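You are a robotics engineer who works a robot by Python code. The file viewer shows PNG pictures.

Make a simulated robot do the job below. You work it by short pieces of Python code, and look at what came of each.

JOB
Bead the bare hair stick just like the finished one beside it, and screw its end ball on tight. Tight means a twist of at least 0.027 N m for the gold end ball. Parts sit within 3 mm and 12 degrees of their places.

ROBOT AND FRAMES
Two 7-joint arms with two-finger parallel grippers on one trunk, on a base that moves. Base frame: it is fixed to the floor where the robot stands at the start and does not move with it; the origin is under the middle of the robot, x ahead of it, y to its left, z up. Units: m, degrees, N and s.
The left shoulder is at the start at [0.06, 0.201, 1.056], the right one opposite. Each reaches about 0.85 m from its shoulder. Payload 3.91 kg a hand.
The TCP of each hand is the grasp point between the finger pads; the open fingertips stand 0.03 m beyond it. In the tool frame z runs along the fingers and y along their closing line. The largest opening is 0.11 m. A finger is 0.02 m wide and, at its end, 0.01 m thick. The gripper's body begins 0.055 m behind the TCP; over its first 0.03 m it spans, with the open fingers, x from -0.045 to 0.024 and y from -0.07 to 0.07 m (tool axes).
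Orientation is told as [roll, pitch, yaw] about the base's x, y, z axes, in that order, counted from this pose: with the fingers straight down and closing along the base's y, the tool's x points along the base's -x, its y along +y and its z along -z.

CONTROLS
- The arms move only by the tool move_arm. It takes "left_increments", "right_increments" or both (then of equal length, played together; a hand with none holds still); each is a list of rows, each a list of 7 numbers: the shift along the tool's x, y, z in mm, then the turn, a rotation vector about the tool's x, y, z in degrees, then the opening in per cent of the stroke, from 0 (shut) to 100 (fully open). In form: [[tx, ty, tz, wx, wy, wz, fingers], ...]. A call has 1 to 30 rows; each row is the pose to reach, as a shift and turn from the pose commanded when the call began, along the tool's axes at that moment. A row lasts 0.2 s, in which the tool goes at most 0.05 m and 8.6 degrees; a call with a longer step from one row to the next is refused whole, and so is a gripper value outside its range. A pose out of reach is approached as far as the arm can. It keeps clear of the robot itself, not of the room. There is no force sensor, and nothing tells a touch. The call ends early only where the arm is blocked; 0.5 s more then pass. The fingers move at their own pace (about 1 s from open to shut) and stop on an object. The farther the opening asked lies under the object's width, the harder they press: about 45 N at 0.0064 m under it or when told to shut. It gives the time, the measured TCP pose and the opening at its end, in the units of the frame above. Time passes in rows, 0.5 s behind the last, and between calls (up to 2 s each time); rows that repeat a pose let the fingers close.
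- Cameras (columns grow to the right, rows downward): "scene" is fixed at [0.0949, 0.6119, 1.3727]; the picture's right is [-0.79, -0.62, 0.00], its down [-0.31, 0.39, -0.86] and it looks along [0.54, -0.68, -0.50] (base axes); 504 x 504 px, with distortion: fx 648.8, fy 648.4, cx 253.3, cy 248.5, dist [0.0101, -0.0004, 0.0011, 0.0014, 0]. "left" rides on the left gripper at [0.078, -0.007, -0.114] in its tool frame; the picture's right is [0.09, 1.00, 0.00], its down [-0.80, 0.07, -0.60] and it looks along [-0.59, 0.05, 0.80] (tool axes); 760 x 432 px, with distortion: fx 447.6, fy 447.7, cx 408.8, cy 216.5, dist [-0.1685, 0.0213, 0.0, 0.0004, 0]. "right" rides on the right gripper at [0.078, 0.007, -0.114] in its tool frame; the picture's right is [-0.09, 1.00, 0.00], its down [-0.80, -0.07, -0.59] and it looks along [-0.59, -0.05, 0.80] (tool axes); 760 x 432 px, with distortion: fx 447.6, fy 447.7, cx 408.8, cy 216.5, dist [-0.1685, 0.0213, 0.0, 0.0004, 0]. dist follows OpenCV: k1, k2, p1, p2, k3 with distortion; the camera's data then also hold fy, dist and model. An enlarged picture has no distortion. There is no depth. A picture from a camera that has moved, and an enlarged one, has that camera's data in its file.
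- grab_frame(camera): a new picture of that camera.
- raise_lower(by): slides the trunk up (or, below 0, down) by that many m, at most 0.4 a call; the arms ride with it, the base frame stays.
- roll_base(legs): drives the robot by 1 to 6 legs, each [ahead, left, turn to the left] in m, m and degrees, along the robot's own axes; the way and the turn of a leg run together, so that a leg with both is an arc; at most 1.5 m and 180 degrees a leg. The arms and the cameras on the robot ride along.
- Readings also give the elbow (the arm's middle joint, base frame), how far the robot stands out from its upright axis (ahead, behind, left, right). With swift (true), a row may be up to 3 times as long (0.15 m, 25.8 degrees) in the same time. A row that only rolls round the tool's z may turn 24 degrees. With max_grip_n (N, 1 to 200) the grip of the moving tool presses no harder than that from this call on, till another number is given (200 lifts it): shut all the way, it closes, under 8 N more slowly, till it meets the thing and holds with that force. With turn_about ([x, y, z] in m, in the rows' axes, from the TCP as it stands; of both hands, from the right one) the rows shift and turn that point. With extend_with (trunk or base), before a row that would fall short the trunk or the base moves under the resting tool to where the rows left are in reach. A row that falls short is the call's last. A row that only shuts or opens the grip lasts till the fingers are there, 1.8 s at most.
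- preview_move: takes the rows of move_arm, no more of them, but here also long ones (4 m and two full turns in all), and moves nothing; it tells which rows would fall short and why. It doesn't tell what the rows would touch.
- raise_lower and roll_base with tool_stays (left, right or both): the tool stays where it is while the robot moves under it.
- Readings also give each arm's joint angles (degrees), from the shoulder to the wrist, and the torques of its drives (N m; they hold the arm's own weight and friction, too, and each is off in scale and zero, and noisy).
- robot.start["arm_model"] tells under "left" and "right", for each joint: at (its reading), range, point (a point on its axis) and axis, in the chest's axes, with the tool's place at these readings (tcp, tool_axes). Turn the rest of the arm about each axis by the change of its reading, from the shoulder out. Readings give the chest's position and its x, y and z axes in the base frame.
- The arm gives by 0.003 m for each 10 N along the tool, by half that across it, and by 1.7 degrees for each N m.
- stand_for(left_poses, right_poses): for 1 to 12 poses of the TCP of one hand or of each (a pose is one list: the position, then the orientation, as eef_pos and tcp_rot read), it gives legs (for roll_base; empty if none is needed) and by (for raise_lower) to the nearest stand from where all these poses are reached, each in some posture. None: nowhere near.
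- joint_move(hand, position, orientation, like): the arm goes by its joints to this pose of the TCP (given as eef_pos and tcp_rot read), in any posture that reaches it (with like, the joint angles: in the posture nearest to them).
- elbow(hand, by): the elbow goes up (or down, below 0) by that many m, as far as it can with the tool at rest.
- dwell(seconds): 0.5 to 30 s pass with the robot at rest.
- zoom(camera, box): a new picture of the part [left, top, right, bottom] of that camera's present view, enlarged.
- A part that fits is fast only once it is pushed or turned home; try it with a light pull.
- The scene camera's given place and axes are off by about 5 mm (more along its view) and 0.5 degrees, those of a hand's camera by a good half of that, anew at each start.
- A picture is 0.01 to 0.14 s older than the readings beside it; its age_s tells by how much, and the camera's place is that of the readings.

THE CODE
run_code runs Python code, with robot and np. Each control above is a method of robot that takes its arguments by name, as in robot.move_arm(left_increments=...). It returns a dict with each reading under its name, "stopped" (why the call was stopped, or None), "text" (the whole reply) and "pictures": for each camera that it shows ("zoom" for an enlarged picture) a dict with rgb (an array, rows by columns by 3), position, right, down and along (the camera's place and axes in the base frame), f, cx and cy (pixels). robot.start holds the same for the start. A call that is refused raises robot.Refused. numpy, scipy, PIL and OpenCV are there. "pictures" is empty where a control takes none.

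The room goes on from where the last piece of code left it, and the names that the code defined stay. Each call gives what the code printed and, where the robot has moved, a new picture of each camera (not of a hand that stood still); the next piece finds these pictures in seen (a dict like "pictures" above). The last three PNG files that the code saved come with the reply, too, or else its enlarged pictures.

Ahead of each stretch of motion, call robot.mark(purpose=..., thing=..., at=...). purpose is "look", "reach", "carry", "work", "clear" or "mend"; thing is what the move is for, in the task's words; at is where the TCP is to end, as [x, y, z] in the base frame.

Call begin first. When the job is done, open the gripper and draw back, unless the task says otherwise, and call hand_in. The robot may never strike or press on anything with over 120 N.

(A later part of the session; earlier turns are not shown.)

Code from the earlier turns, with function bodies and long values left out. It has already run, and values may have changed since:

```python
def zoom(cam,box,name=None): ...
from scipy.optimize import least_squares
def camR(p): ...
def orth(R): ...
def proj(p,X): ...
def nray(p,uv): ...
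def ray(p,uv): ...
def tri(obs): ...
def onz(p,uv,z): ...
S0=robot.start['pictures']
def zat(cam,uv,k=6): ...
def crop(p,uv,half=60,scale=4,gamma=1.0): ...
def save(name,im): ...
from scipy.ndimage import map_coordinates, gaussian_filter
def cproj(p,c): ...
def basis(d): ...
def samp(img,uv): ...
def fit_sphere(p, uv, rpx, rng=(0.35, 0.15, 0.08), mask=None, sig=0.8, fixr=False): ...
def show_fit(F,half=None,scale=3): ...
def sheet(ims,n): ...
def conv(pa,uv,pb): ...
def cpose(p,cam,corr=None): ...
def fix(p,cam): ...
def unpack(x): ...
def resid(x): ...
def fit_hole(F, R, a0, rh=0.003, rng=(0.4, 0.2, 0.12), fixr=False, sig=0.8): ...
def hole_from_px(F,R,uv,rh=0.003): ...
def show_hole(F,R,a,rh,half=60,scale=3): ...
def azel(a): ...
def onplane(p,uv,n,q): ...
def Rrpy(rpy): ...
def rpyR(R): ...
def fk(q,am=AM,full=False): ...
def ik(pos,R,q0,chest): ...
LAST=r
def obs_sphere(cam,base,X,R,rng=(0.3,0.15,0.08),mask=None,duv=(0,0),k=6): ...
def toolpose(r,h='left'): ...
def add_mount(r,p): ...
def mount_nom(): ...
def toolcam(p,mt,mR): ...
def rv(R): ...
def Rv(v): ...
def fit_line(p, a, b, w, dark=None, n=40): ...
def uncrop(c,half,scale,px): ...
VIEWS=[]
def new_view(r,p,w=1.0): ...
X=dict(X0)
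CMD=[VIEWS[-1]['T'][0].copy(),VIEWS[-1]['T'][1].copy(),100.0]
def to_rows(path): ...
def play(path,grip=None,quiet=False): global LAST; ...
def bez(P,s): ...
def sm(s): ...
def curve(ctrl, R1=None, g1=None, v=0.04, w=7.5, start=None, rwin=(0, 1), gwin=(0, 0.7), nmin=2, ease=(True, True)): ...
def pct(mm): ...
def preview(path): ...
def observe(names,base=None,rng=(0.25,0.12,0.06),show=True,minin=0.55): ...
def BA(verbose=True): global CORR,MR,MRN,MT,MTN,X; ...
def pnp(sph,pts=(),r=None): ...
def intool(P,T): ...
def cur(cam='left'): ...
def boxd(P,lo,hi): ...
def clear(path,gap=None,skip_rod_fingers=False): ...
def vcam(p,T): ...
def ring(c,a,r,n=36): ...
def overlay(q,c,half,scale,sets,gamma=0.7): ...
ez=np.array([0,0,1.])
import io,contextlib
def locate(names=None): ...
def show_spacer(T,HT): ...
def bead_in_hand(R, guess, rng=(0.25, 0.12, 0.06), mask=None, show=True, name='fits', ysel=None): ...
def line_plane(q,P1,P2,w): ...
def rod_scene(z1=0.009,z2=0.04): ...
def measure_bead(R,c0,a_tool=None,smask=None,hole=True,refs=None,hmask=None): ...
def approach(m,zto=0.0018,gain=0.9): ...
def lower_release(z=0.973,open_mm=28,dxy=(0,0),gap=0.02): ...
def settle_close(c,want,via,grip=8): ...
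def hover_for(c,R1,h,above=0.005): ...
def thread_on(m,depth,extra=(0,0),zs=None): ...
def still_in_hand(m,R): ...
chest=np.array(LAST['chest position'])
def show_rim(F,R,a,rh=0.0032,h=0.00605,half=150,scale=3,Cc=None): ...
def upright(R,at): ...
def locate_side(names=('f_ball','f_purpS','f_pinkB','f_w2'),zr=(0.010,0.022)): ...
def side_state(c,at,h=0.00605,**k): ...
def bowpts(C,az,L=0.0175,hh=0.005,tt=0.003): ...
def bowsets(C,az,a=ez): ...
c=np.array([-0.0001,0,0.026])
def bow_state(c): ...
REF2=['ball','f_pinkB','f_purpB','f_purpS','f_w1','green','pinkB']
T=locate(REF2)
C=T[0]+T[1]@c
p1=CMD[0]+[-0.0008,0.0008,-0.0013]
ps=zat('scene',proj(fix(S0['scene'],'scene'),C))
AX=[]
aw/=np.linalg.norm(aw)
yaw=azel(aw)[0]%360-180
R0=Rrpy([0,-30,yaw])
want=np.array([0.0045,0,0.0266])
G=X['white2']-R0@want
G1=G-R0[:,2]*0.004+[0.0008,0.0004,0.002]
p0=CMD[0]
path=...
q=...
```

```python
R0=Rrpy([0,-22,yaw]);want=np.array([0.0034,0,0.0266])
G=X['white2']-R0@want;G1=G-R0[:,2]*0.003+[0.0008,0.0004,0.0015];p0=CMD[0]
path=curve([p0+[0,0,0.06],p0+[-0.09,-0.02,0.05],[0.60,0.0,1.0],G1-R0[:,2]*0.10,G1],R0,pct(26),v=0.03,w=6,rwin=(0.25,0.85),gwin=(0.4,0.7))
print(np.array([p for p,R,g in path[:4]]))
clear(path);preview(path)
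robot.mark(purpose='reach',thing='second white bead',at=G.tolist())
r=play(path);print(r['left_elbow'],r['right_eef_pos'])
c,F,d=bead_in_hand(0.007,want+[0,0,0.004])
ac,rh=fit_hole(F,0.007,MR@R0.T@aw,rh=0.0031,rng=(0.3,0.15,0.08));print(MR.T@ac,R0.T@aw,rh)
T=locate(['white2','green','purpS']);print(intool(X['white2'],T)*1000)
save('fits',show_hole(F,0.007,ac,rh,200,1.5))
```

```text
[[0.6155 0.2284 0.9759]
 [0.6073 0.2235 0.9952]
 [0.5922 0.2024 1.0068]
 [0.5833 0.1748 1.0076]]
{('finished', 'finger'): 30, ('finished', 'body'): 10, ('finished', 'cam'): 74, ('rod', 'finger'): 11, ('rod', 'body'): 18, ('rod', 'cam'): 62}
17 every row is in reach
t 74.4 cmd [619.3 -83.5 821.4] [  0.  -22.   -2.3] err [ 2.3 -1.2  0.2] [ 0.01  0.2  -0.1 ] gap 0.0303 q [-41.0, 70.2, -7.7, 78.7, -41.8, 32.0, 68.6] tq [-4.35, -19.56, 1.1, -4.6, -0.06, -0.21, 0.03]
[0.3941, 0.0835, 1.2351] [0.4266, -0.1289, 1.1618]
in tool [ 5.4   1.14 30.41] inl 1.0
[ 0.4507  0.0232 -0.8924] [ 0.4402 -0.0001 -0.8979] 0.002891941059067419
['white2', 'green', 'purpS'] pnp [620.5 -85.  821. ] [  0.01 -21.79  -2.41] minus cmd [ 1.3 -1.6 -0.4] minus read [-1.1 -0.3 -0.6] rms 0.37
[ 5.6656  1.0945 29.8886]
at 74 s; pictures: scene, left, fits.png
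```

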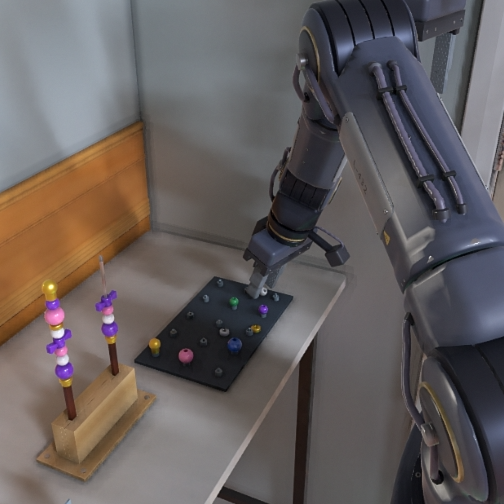

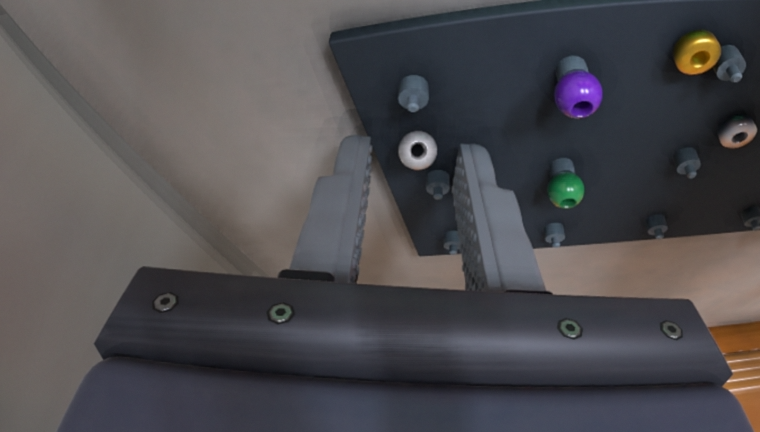

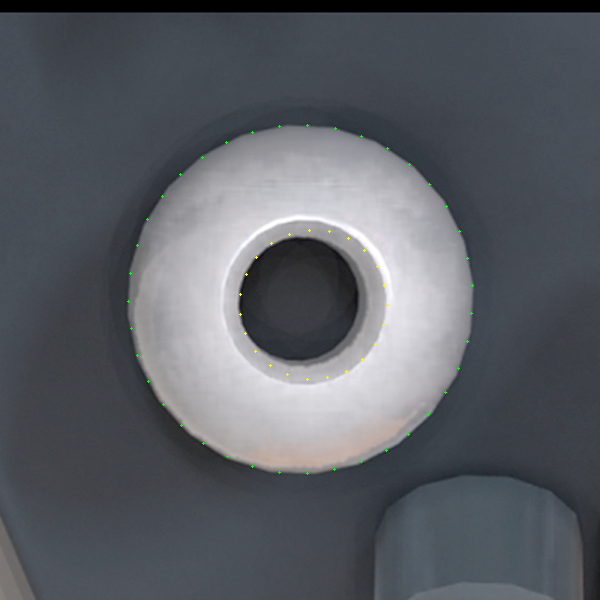

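```python
c=np.array([0.0055,0.0011,0.0301]);want=np.array([0.0036,0,0.0268])
p1=CMD[0]+CMD[1]@(c-want)
r=play([(p1,CMD[1],pct(22)),(p1,CMD[1],pct(22))])
c,F,d=bead_in_hand(0.007,want);T=locate(['white2','green','purpS']);c2=intool(X['white2'],T);print(c2*1000)
c=(c+c2)/2;dl=(c-want)*[0.5,0.8,0.6]
low=(0.010-c[0])*0.375+(0.03-c[2])*0.927;print('lowest corner above mat',(0.007-low)*1000)
p1=CMD[0]+CMD[1]@dl;print(dl*1000)
r=play([(p1,CMD[1],pct(22)),(p1,CMD[1],0)],grip=8)
c,F,d=bead_in_hand(0.007,want);T=locate(['green','purpS']);c2=intool(X['white2'],T);print(c2*1000)
at=T[1].T@aw;print(at)
save('fits',show_rim(F,0.007,MR@at))
```

```text
t 75.1 cmd [618.8 -82.3 817.6] [  0.  -22.   -2.3] err [ 1.  -0.8  0.7] [0.1  0.2  0.04] gap 0.0212 q [-41.0, 70.4, -7.9, 78.9, -41.9, 31.6, 68.8] tq [-4.21, -18.68, 1.13, -4.82, -0.03, -0.15, 0.03]
in tool [ 2.71 -0.09 28.08] inl 0.95
['white2', 'green', 'purpS'] pnp [619.1 -83.8 817.9] [  0.11 -21.76  -2.37] minus cmd [ 0.3 -1.5  0.3] minus read [-0.7 -0.7 -0.4] rms 0.47
[ 3.0851 -0.1351 27.5134]
lowest corner above mat 2.29669039118717
[-0.3502 -0.0909  0.5992]
t 76.6 cmd [619.3 -82.4 817.2] [  0.  -22.   -2.3] err [ 0.7 -0.9  0.8] [-0.08  0.2  -0.04] gap 0.0125 q [-41.0, 70.4, -8.0, 79.0, -41.9, 31.3, 68.9] tq [-4.61, -19.41, 1.23, -4.47, -0.05, -0.23, 0.06]
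in tool [ 2.95 -0.01 27.04] inl 0.78
['green', 'purpS'] pnp [619.9 -83.9 817.5] [ -0.11 -21.78  -2.32] minus cmd [ 0.5 -1.5  0.3] minus read [-0.1 -0.6 -0.5] rms 0.29
[ 3.6994  0.0602 26.8778]
[ 0.4436 -0.002  -0.8962]
at 77 s; pictures: scene, left, fits.png
```

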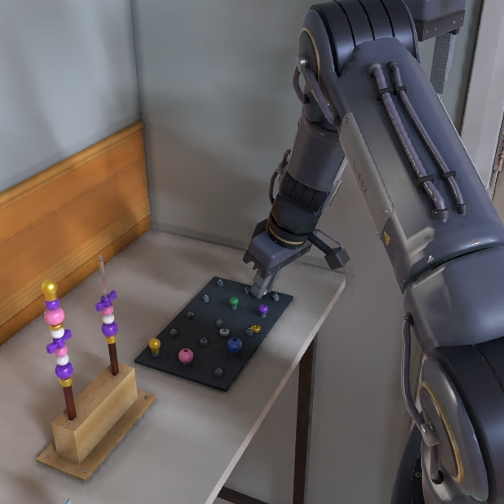

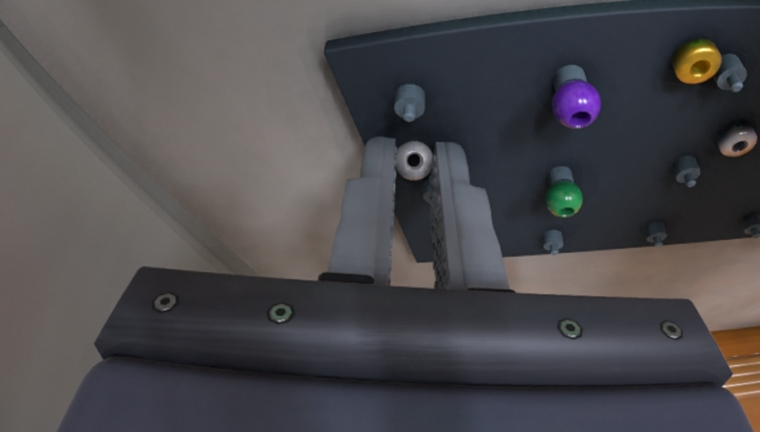

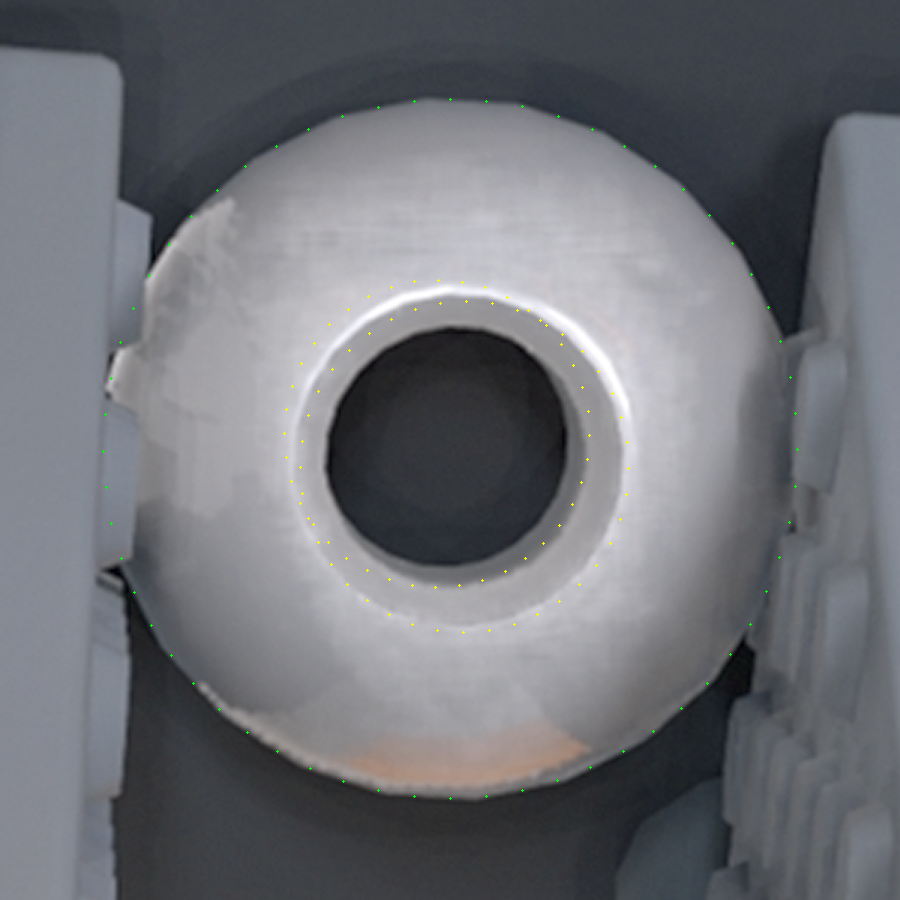

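```python
at=np.array([0.438,0.012,-0.899]);at/=np.linalg.norm(at);c=np.array([0.0032,0,0.0268])
R1=upright(Rrpy([0,26,-35]),at);print(rpyR(R1))
H=hover_for(c,R1,0.00605,0.007);p0=CMD[0]
path=curve([p0+[0,0,0.17],[0.63,0.06,1.09],H+[0,-0.008,0.05],H],R1,v=0.033,w=6,rwin=(0.1,0.85))
clear(path,0.014);preview(path)
q=np.array(LAST['left_joint angles'])
for p,R,g in path[::3]+path[-1:]:
    q,e=ik(p,R,q,chest);print(p.round(3),q.round(0),(fk(q,full=True)[2][3]+chest).round(2))
robot.mark(purpose='carry',thing='second white bead onto the bare hair stick',at=[float(H[0]),float(H[1]),0.99])
r=play(path)
```

```text
[  0.7647  25.9737 -34.6649]
{('finished', 'finger'): 55, ('finished', 'body'): 110, ('finished', 'cam'): 138, ('rod', 'finger'): 9, ('rod', 'body'): 92, ('rod', 'cam'): 128}
17 every row is in reach
[ 0.619 -0.082  0.825] [-41.  70.  -8.  79. -42.  32.  69.] [0.39 0.08 1.24]
[ 0.62  -0.066  0.908] [-39.  59.  -3.  81. -38.  42.  60.] [0.38 0.13 1.28]
[ 0.623 -0.016  0.986] [-31.  50.   4.  75. -31.  61.  39.] [0.38 0.18 1.31]
[0.626 0.058 1.041] [-24.  47.   8.  65. -26.  83.  17.] [0.38 0.22 1.31]
[0.628 0.14  1.067] [-17.  49.   7.  55. -27. 102.  -2.] [0.4  0.24 1.29]
[0.628 0.217 1.047] [-11.  50.   6.  55. -32. 106. -16.] [0.41 0.27 1.28]
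[0.628 0.22  1.039] [-10.  50.   5.  56. -32. 105. -16.] [0.41 0.27 1.28]
t 80.5 cmd [ 628.2  220.  1039.3] [  0.8  26.  -34.7] err [-0.9  0.8 -0.1] [ 0.02  0.14 -0.11] gap 0.0125 q [-9.4, 49.5, 7.3, 56.5, -32.7, 105.5, -15.3] tq [-5.53, -16.8, 2.08, -5.41, -0.05, 0.41, 0.08]
at 80 s; pictures: scene, left
```

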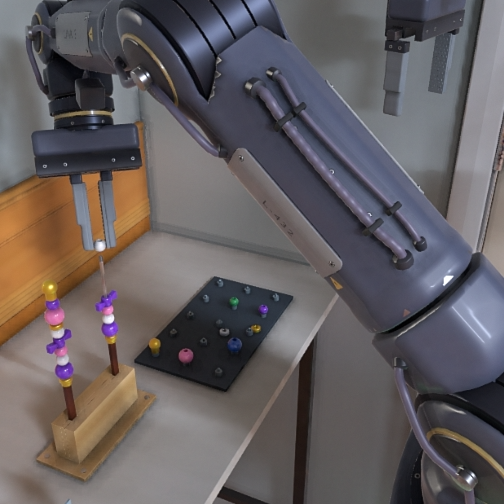

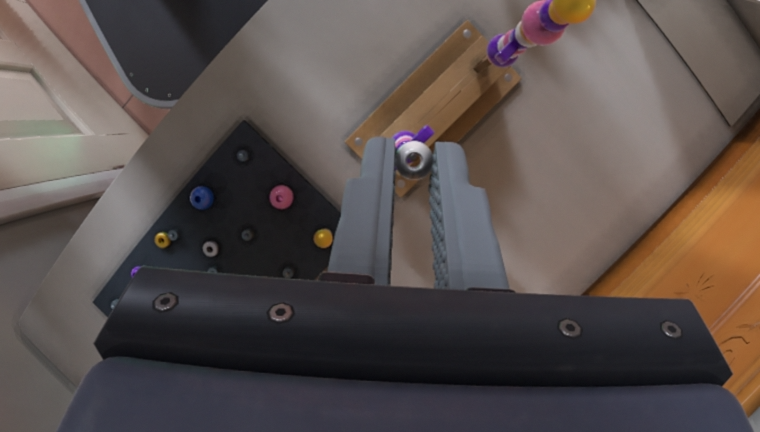

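```python
REF3=['blueB','pinkB','ball','f_pinkB','f_purpB']
m=measure_bead(0.007,c,a_tool=at,hole=False,refs=REF3,smask=lambda pu,cc:np.ones(len(pu),bool))
```

```text
['blueB', 'pinkB', 'ball', 'f_pinkB', 'f_purpB'] pnp [ 627.9  220.1 1040.1] [  0.67  26.09 -34.88] minus cmd [-0.4  0.2  0.7] minus read [ 0.6 -0.7  0.9] rms 0.61
in tool [ 2.91 -0.02 26.99] inl 0.63
axis world [0.003 0.    1.   ] tilt 0.1
B(hand)-tip [ 0.23 -0.83 12.8 ] B(tri)-tip [ 0.28 -0.77 12.74] [0.07 0.07] inl 0.81
rod scene offset -0.28 | mouth - tip [ 0.26 -0.77  6.56]
at 80 s; pictures: fing.png
```

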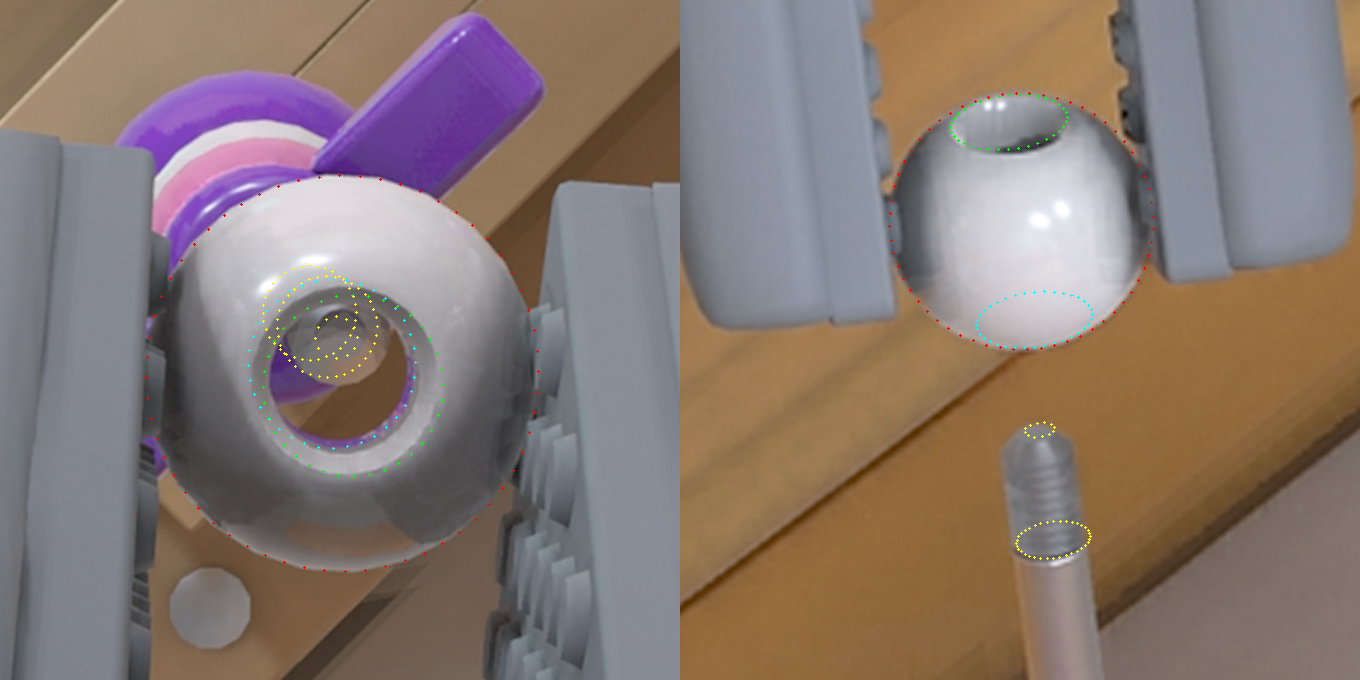

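```python
allm=lambda pu,cc:np.ones(len(pu),bool)
approach(m,0.0015,0.4);m=measure_bead(0.007,c,a_tool=at,hole=False,refs=REF3,smask=allm)
e=m['M']-X['tip']
if np.linalg.norm(e[:2])<0.0013:
    thread_on(m,0.02,extra=(0,-0.0003));m=measure_bead(0.007,c,a_tool=at,hole=False,refs=REF3,smask=allm)
```

```text
t 81.1 cmd [ 628.1  220.3 1034.3] [  0.8  26.  -34.7] err [-0.4  1.  -0.7] [ 0.02  0.14 -0.01] gap 0.0125 q [-9.2, 49.6, 7.2, 57.1, -32.7, 104.7, -15.1] tq [-5.56, -17.64, 2.45, -4.99, -0.02, 0.24, 0.18]
['blueB', 'pinkB', 'f_pinkB'] pnp [ 628.8  221.  1035.9] [  0.67  26.12 -34.76] minus cmd [0.7 0.8 1.6] minus read [ 1.1 -0.3  2.3] rms 0.67
in tool [ 2.94 -0.04 26.95] inl 0.62
axis world [ 0.003 -0.     1.   ] tilt 0.2
B(hand)-tip [1.16 0.06 8.72] B(tri)-tip [1.19 0.08 8.43] [0.02 0.02] inl 0.83
rod scene offset -0.28 | mouth - tip [1.17 0.08 2.26]
t 82.7 cmd [ 627.1  219.9 1014.3] [  0.8  26.  -34.7] err [-0.9 -0.   1.1] [0.01 0.27 0.14] gap 0.0125 q [-8.6, 50.2, 7.0, 59.5, -32.6, 101.8, -14.1] tq [-5.62, -18.05, 2.08, -5.0, -0.01, 0.27, 0.14]
['blueB', 'pinkB', 'ball', 'f_pinkB', 'f_purpB'] pnp [ 627.3  220.  1016. ] [  0.69  26.15 -34.76] minus cmd [0.2 0.1 1.7] minus read [1.1 0.1 0.6] rms 0.82
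in tool [ 2.89 -0.01 27.02] inl 0.68
axis world [ 0.003 -0.001  1.   ] tilt 0.2
B(hand)-tip [ -0.4   -0.97 -11.27] B(tri)-tip [ -0.38  -0.96 -11.48] [0.01 0.01] inl 0.79
rod scene offset -0.13 | mouth - tip [ -0.4   -0.95 -17.65]
at 83 s; pictures: scene, left, fing.png
```

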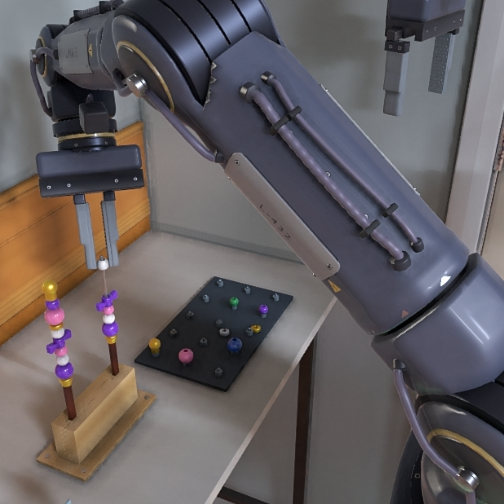

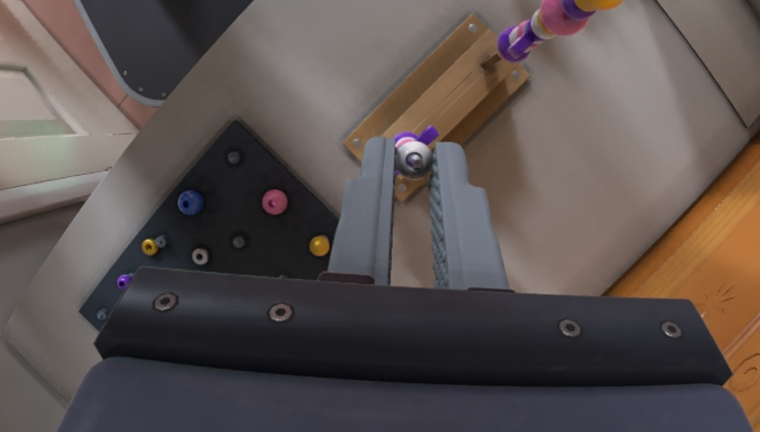

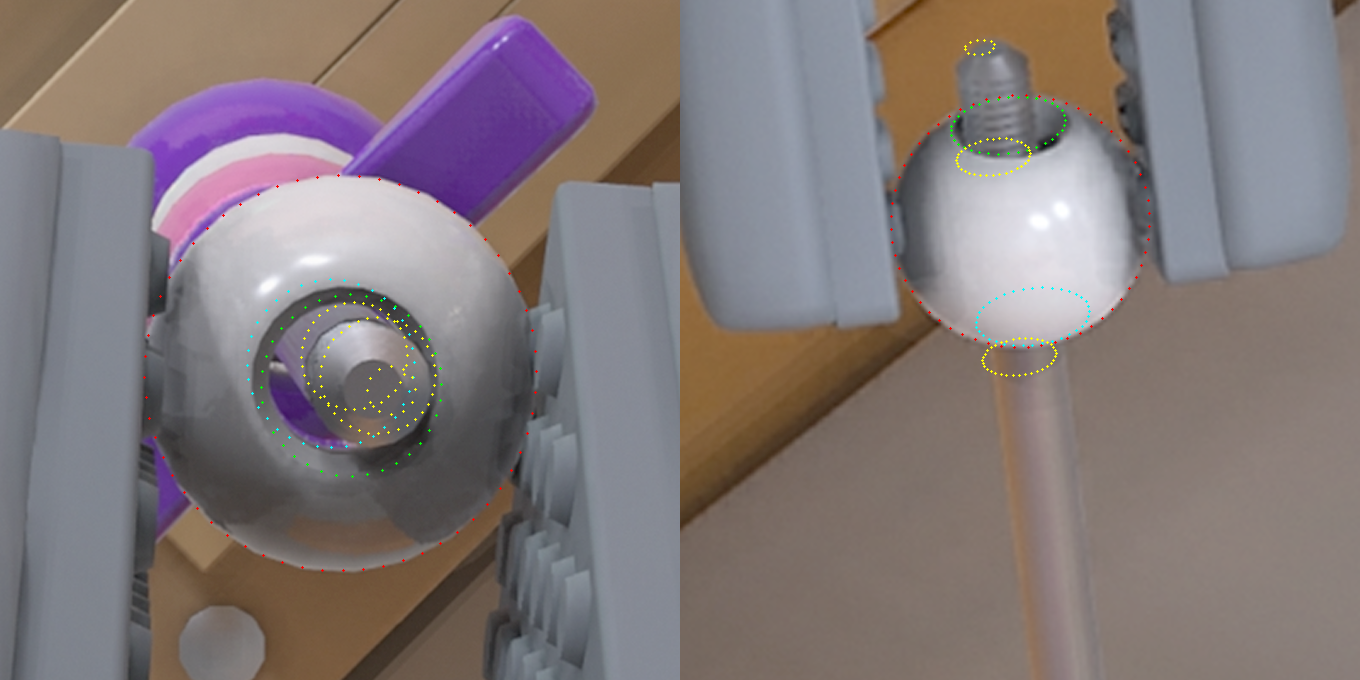

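```python
p0=CMD[0].copy();p1=p0+[0.0003,0.0008,-0.029]
path=curve([p0+[0.0003,0.0008,-0.003],p1],v=0.012);clear(path,0.014)
r=play(path+[(p1,CMD[1],pct(26))])
ps=zat('scene',(107,300));save('sc',crop(ps,(252,252),200,2,0.7))
T=locate(REF3);b=cur();pb=zat('left',proj(vcam(b,T),X['gold2']));qb=vcam(pb,T)
pe=X['gold2']+[0.0025,0.0119,0.0035]
save('fing',overlay(qb,proj(qb,X['gold2'])+[30,0],150,2.5,[(ring(X['gold2'],ez,0.0031),(0,255,0)),(ring(X['gold2']-0.003*ez,ez,0.0067),(255,0,0)),(ring(pe,ez,0.0015,12),(255,255,0)),(ring(pe-0.004*ez,ez,0.0048),(255,255,0))]))
```

```text
{('finished', 'finger'): 47, ('finished', 'body'): 78, ('finished', 'cam'): 91, ('rod', 'finger'): 4, ('rod', 'body'): 42, ('rod', 'cam'): 75}
t 84.3 cmd [627.4 220.7 985.3] [  0.8  26.  -34.7] err [-0.7  0.3  0.6] [0.01 0.27 0.04] gap 0.0256 q [-7.7, 51.9, 6.6, 61.7, -32.7, 98.0, -13.2] tq [-5.67, -18.3, 2.51, -5.45, -0.03, 0.33, 0.14]
['blueB', 'pinkB', 'f_purpB'] pnp [627.4 220.5 985.7] [  0.58  26.23 -34.85] minus cmd [-0.  -0.3  0.4] minus read [ 0.7 -0.5 -0.2] rms 0.66
at 84 s; pictures: scene, left, sc.png, fing.png
```

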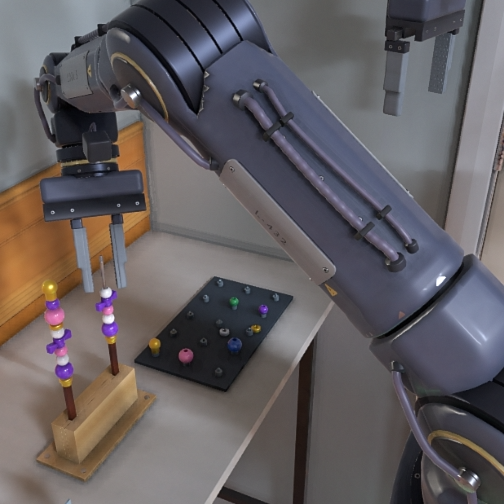

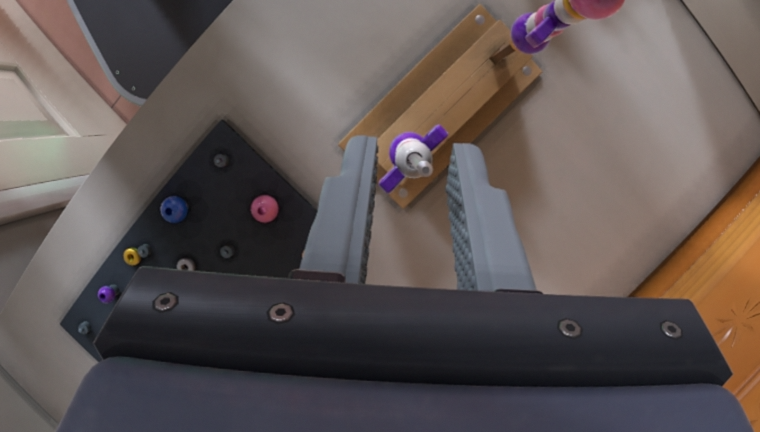

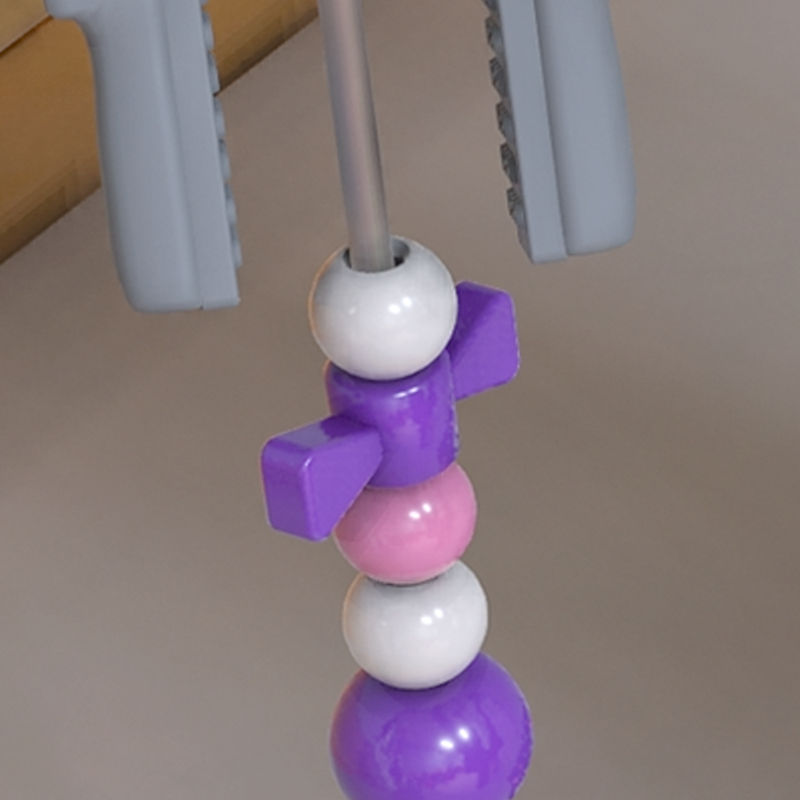

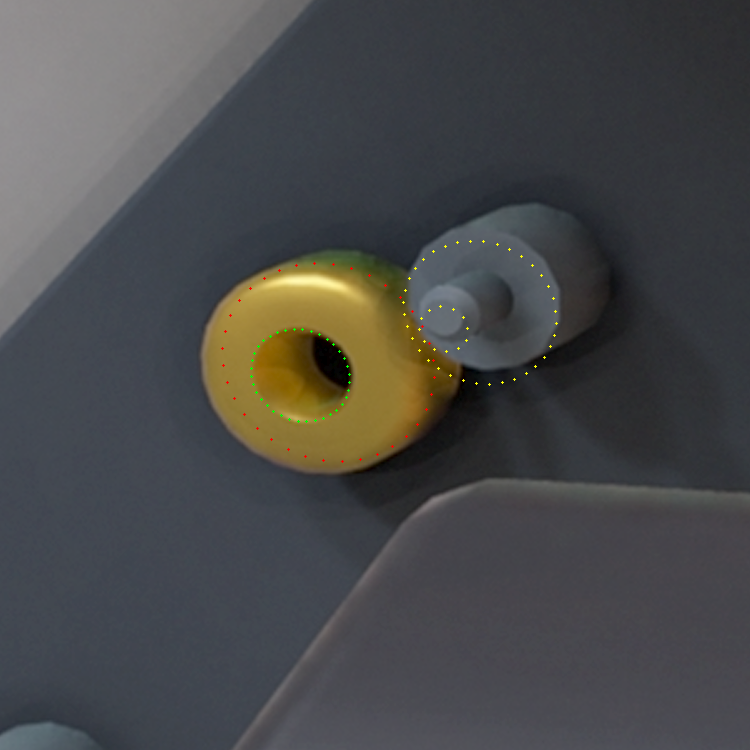

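```python
R0=Rrpy([0,0,-99]);G=np.r_[X['gold2'][:2],X['white2'][2]-0.007+0.0313];G1=G+[0.0005,0.0008,0.003];p0=CMD[0]
path=curve([p0+[0.05,-0.035,0.04],[0.62,0.05,1.02],G1+[0,0,0.12],G1],R0,pct(26),v=0.033,w=6.5,rwin=(0.15,0.85))
clear(path);preview(path)
robot.mark(purpose='reach',thing='second gold spacer bead',at=G.tolist())
r=play(path)
T=locate(['green','purpS','blueB','pinkB']);print(intool(X['gold2'],T)*1000)
pa=zat('left',(415,160));qb=vcam(pa,T)
save('fing',overlay(qb,(380,217),300,2,[(ring(X['gold2'],ez,0.0031),(0,255,0)),(ring(X['gold2']-0.003*ez,ez,0.0067),(255,0,0))])[166:1034])
```

```text
{('finished', 'finger'): 44, ('finished', 'body'): 78, ('finished', 'cam'): 91, ('rod', 'finger'): 7, ('rod', 'body'): 42, ('rod', 'cam'): 75}
17 every row is in reach
t 88.0 cmd [576.2  -1.9 818.5] [  0.   0. -99.] err [-0.7  0.4  0.7] [0.21 0.07 0.3 ] gap 0.0256 q [-14.6, 65.2, 19.2, 84.0, -47.3, 52.5, -38.3] tq [-5.48, -17.61, 3.79, -3.3, 0.02, -0.14, 0.16]
['green'] pnp [575.3  -3.2 820.6] [ -0.09   0.2  -98.71] minus cmd [-0.9 -1.3  2.2] minus read [-0.2 -1.7  1.4] rms 0.7
[ 0.4383  0.4008 29.9775]
at 88 s; pictures: scene, left, fing.png
```

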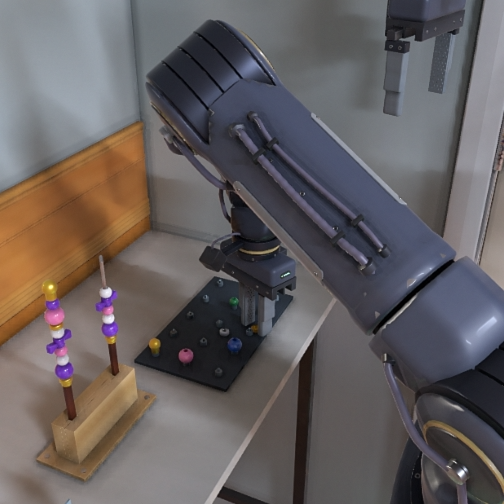

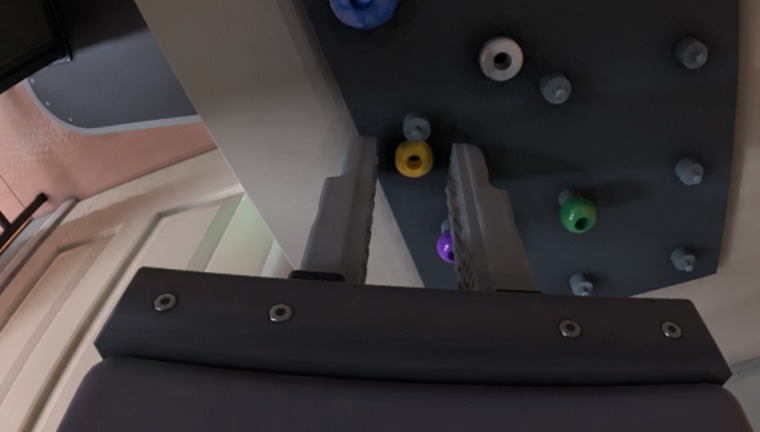

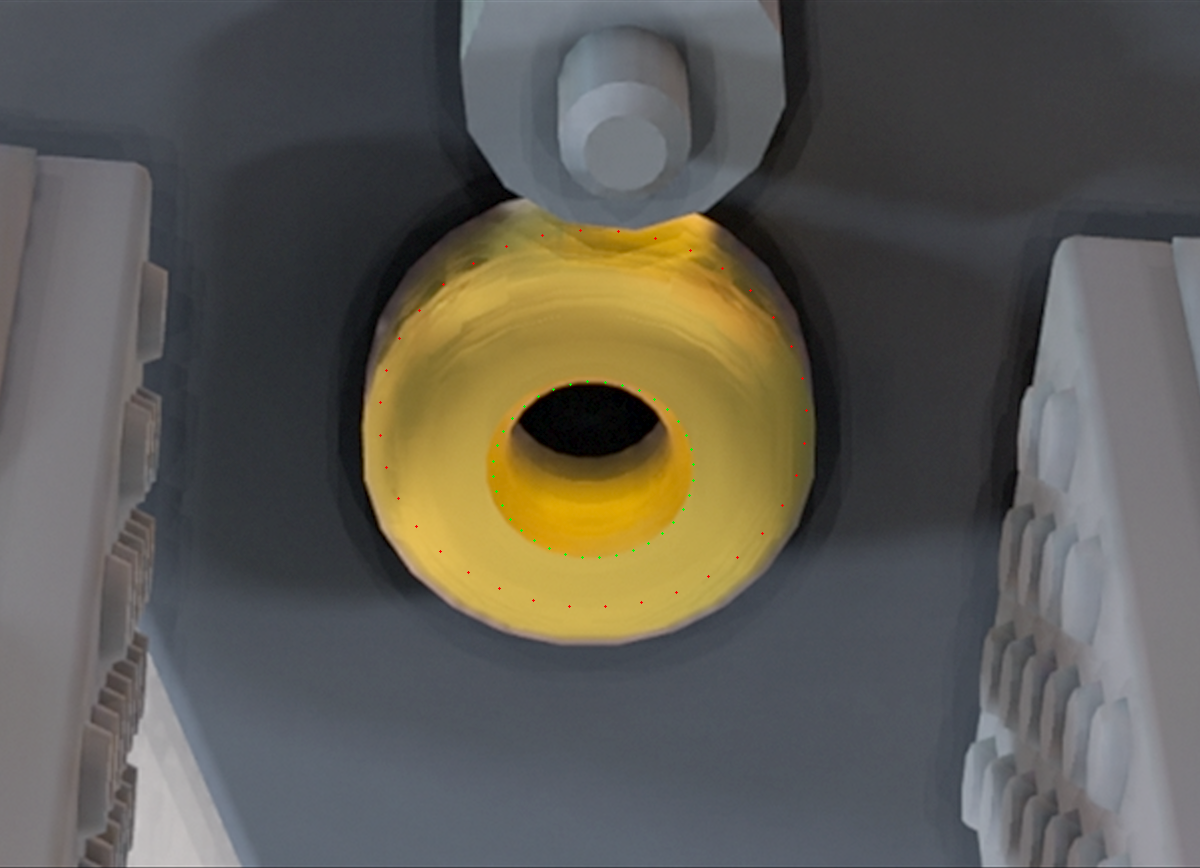

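```python
def fit_ring(q,C,a,r,rng=(0.25,0.12)):
    # refine the pixel centre of a flat ring whose pose is roughly known
    img=gaussian_filter(q['rgb'].astype(float)**0.7,(1,1,0));U0=proj(q,ring(C,a,r,72));c0=proj(q,C);off=np.zeros(2);sc=1.0
    for w in rng:
        s=np.linspace(1-w,1+w,61);E=(U0-c0)*sc;U=c0+off+s[None,:,None]*E[:,None,:]
        g=np.linalg.norm(np.gradient(samp(img,U),axis=1),axis=2);j=g.argmax(1);pts=U[np.arange(72),j]
        t=np.roll(U0,1,0)-np.roll(U0,-1,0);nn=np.c_[t[:,1],-t[:,0]];nn/=np.linalg.norm(nn,axis=1,keepdims=True)
        x=least_squares(lambda x:((pts-(c0+x[:2]+x[2]*(U0-c0)))*nn).sum(1),[*off,sc],loss='cauchy',f_scale=0.7).x;off,sc=x[:2],x[2]
    return c0+off,sc
def spacer_pose(names):
    b=cur()
    with contextlib.redirect_stdout(io.StringIO()): sph=observe(names,base=b,show=False);T=pnp(sph)
    pa=zat('left',(415,160));uv,sc=fit_ring(vcam(pa,T),X['gold2'],ez,0.00314);print('ring',uv,sc)
    T=pnp(sph,[('gold2',nray(pa,uv),1.5/2680)]);ct=intool(onz(vcam(pa,T),uv,X['gold2'][2]),T);print('top in tool',ct*1000);return T,ct,pa
T,ct,pa=spacer_pose(['green'])
p1=CMD[0]+CMD[1]@(ct-[0,0,0.0255])
r=play([(CMD[0]+(p1-CMD[0])*0.6,CMD[1],CMD[2]),(p1,CMD[1],CMD[2])])
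T,ct,pa=spacer_pose(['green'])
save('fing',pa['rgb'])
```

```text
ring [374.4853 235.7532] 0.9811992638625626
pnp [575.4  -3.3 820.4] [ -0.08   0.2  -98.73] minus cmd [-0.8 -1.4  1.9] minus read [-0.1 -1.8  1.2] rms 0.63
top in tool [ 0.5139  0.259  29.7402]
t 88.7 cmd [576.5  -1.4 814.2] [  0.   0. -99.] err [ 0.2 -0.8  2.2] [ 0.2  -0.03  0.3 ] gap 0.0255 q [-14.6, 65.5, 19.0, 83.9, -47.4, 52.2, -38.2] tq [-4.48, -17.17, 3.55, -3.2, -0.04, -0.17, 0.11]
ring [363.3172 279.4101] 0.9868731343356522
pnp [576.1  -2.7 816. ] [ -0.     0.2  -98.71] minus cmd [-0.5 -1.3  1.8] minus read [-0.6 -0.5 -0.4] rms 0.29
top in tool [-0.0847 -0.4005 25.3933]
at 89 s; pictures: scene, fing.png
```

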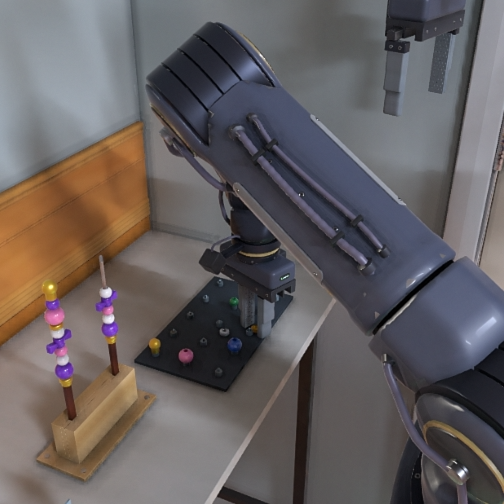

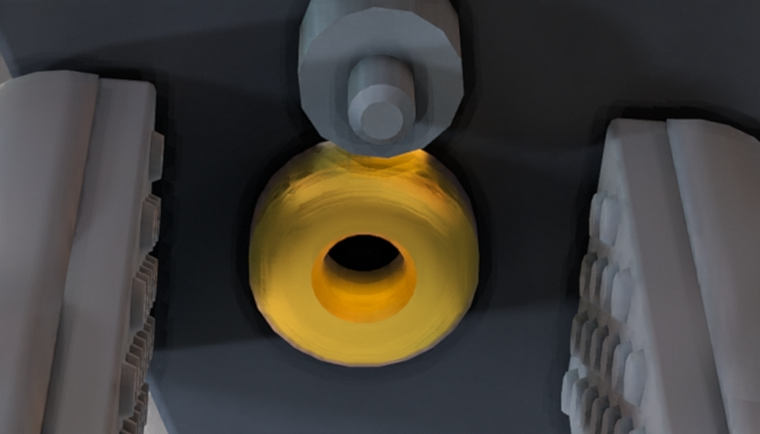

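```python
p1=CMD[0]+CMD[1]@np.array([0,-0.0003,0.0005])
r=play([(p1,CMD[1],pct(20)),(p1,CMD[1],0)],grip=8)
T,ct,pa=spacer_pose(['green']);save('grip',pa['rgb'])
assert 0.012<r['left_finger_gap']<0.0145
c=ct*[1,0,1]+[0,0,0.003];R1=Rrpy([0,0,-30]);H=hover_for(c,R1,0.003,0.007);p0=CMD[0]
path=curve([p0+[0,0,0.16],[0.59,0.09,1.09],H+[0,-0.005,0.045],H],R1,v=0.035,rwin=(0.1,0.8))
clear(path,0.014)
robot.mark(purpose='carry',thing='second gold spacer bead onto the bare hair stick',at=[float(H[0]),float(H[1]),0.996])
r=play(path)
def spacer_state(ct,refs):
    T=locate(refs);Hh=T[0]+T[1]@ct
    pa=zat('left',(413,155));ps=zat('scene',proj(fix(S0['scene'],'scene'),Hh));qh=vcam(pa,T);qs=fix(ps,'scene')
    uh,s1=fit_ring(qh,Hh,ez,0.0031);us,s2=fit_ring(qs,Hh,ez,0.0031,rng=(0.35,0.2))
    H2,res=tri([(qh,uh),(qs,us)]);print('hand',((Hh-X['tip'])*1000).round(2),'tri',((H2-X['tip'])*1000).round(2),res,s1,s2,'in tool',intool(H2,T)*1000)
    sets=[(ring(H2,ez,0.0031),(0,255,0)),(ring(H2-0.003*ez,ez,0.007,60),(255,0,0)),(ring(H2-0.006*ez,ez,0.0031),(0,255,255)),(ring(X['neck'],ez,0.002),(0,255,0)),(ring(X['tip'],ez,0.001,12),(0,255,0))]
    save('fing',np.hstack([overlay(qh,(385,250),170,2,sets),overlay(qs,(252,272),85,4,sets)]))
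    return dict(T=T,B=H2-0.003*ez,M=H2-0.006*ez,top=intool(H2,T))
REF4=['blueB','pinkB','ball','green','purpS','f_ball','f_pinkB','f_purpB','f_purpS']
m=spacer_state(ct*[1,0,1],REF4)
```

```text
t 90.8 cmd [576.2  -1.4 813.7] [  0.   0. -99.] err [-0.4 -0.7  2.1] [ 0.1  -0.02  0.3 ] gap 0.0127 q [-14.4, 65.5, 19.0, 84.0, -47.4, 52.0, -38.2] tq [-4.92, -15.44, 3.32, -2.24, 0.16, -0.15, 0.1]
ring [369.5856 283.9368] 0.9904959752878447
pnp [575.8  -2.1 816.1] [ -0.05   0.1  -98.42] minus cmd [-0.4 -0.8  2.4] minus read [ 0.  -0.   0.3] rms 1.2
top in tool [-0.3867  0.0083 25.4252]
{('finished', 'finger'): 52, ('finished', 'body'): 82, ('finished', 'cam'): 110, ('rod', 'finger'): 8, ('rod', 'body'): 91, ('rod', 'cam'): 89}
t 94.6 cmd [ 616.1  228.8 1042. ] [  0.   0. -30.] err [ 0.6 -0.4  1.1] [-0.22  0.01 -0.4 ] gap 0.0128 q [-1.2, 31.3, 11.7, 80.0, -26.5, 75.1, -10.6] tq [-4.8, -13.98, 2.95, -5.72, 0.05, -0.09, 0.15]
['blueB', 'pinkB', 'ball', 'green', 'purpS'] pnp [ 616.6  230.3 1043.4] [ -0.23  -0.08 -30.34] minus cmd [0.5 1.5 1.4] minus read [-0.1  1.9  0.3] rms 0.5
hand [ 1.    0.47 13.69] tri [ 0.6   0.73 14.35] [0.0576 0.0576] 1.0287352647512242 0.99733999685169 in tool [ 0.0943  0.022  24.7671]
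at 95 s; pictures: scene, left, grip.png, fing.png
```

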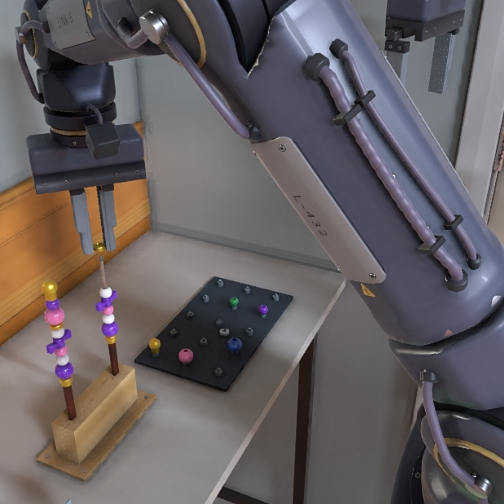

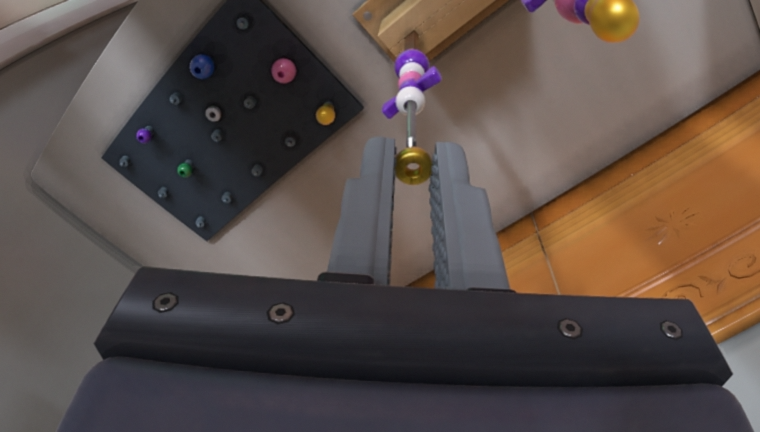

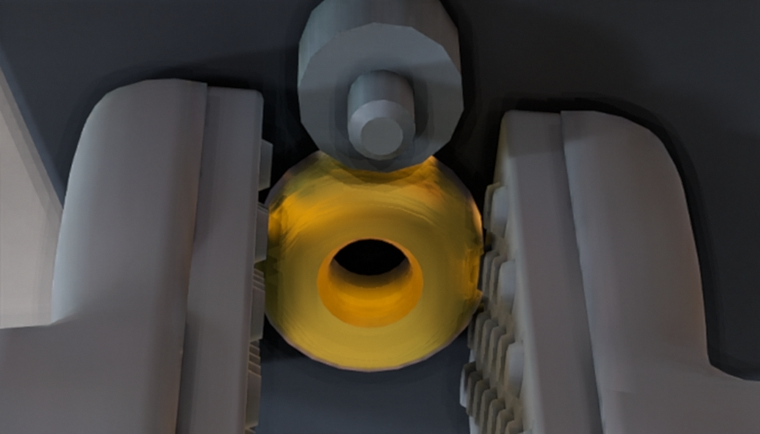

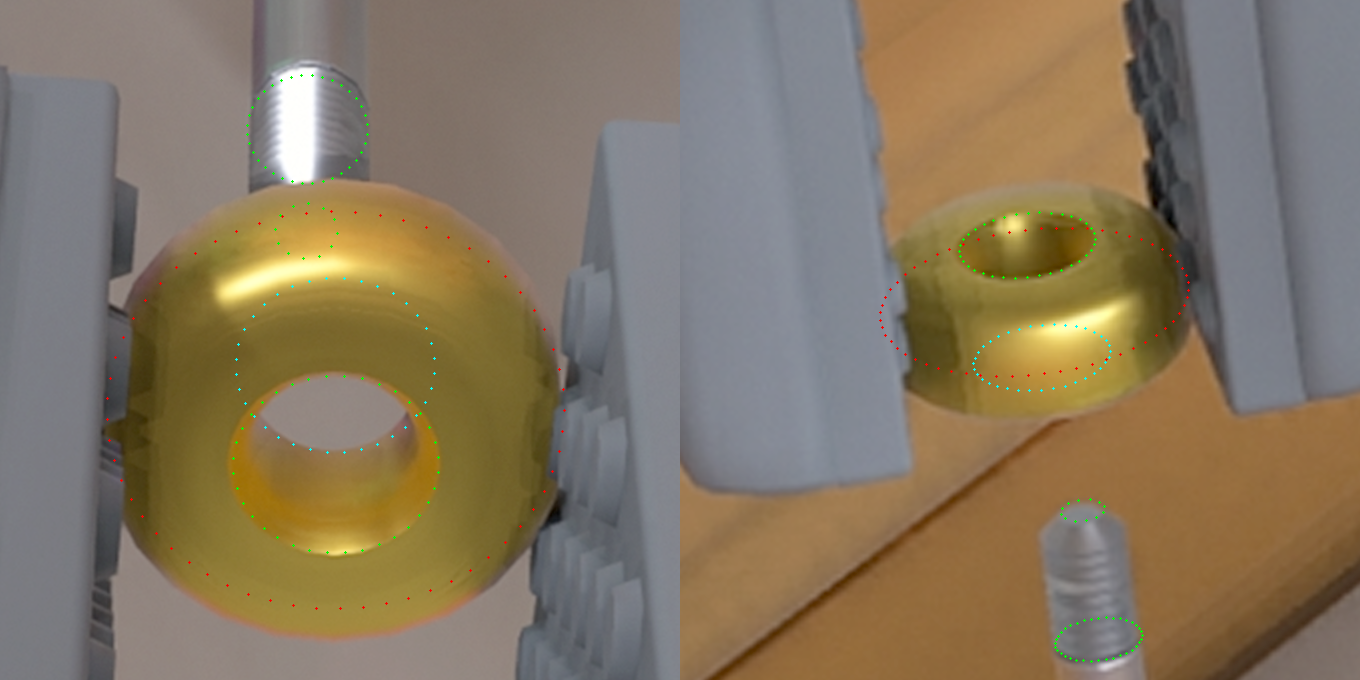

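```python
approach(m,0.0018,0.9);m=spacer_state(m['top'],REF4)
e=m['M']-X['tip']
if np.linalg.norm(e[:2])<0.0013:
    thread_on(m,0.018,extra=(0,-0.0002));m=spacer_state(m['top'],REF4)
```

```text
t 95.9 cmd [ 615.6  228.1 1035.5] [  0.   0. -30.] err [-1.3  0.6  0.2] [-0.26  0.15  0.2 ] gap 0.0128 q [-1.3, 31.4, 11.5, 81.1, -26.5, 73.9, -9.7] tq [-4.57, -14.98, 3.07, -5.35, 0.11, -0.12, 0.14]
['green'] pnp [ 613.4  226.6 1036.8] [ -0.37  -0.02 -29.83] minus cmd [-2.2 -1.5  1.3] minus read [-0.9 -2.1  1.1] rms 0.96
hand [-2.67 -2.91  7.73] tri [-2.97 -3.01  7.95] [0.1712 0.1712] 1.025254458644837 1.1392270565540474 in tool [ 0.3093 -0.2148 24.5453]
at 96 s; pictures: scene, left, fing.png
```

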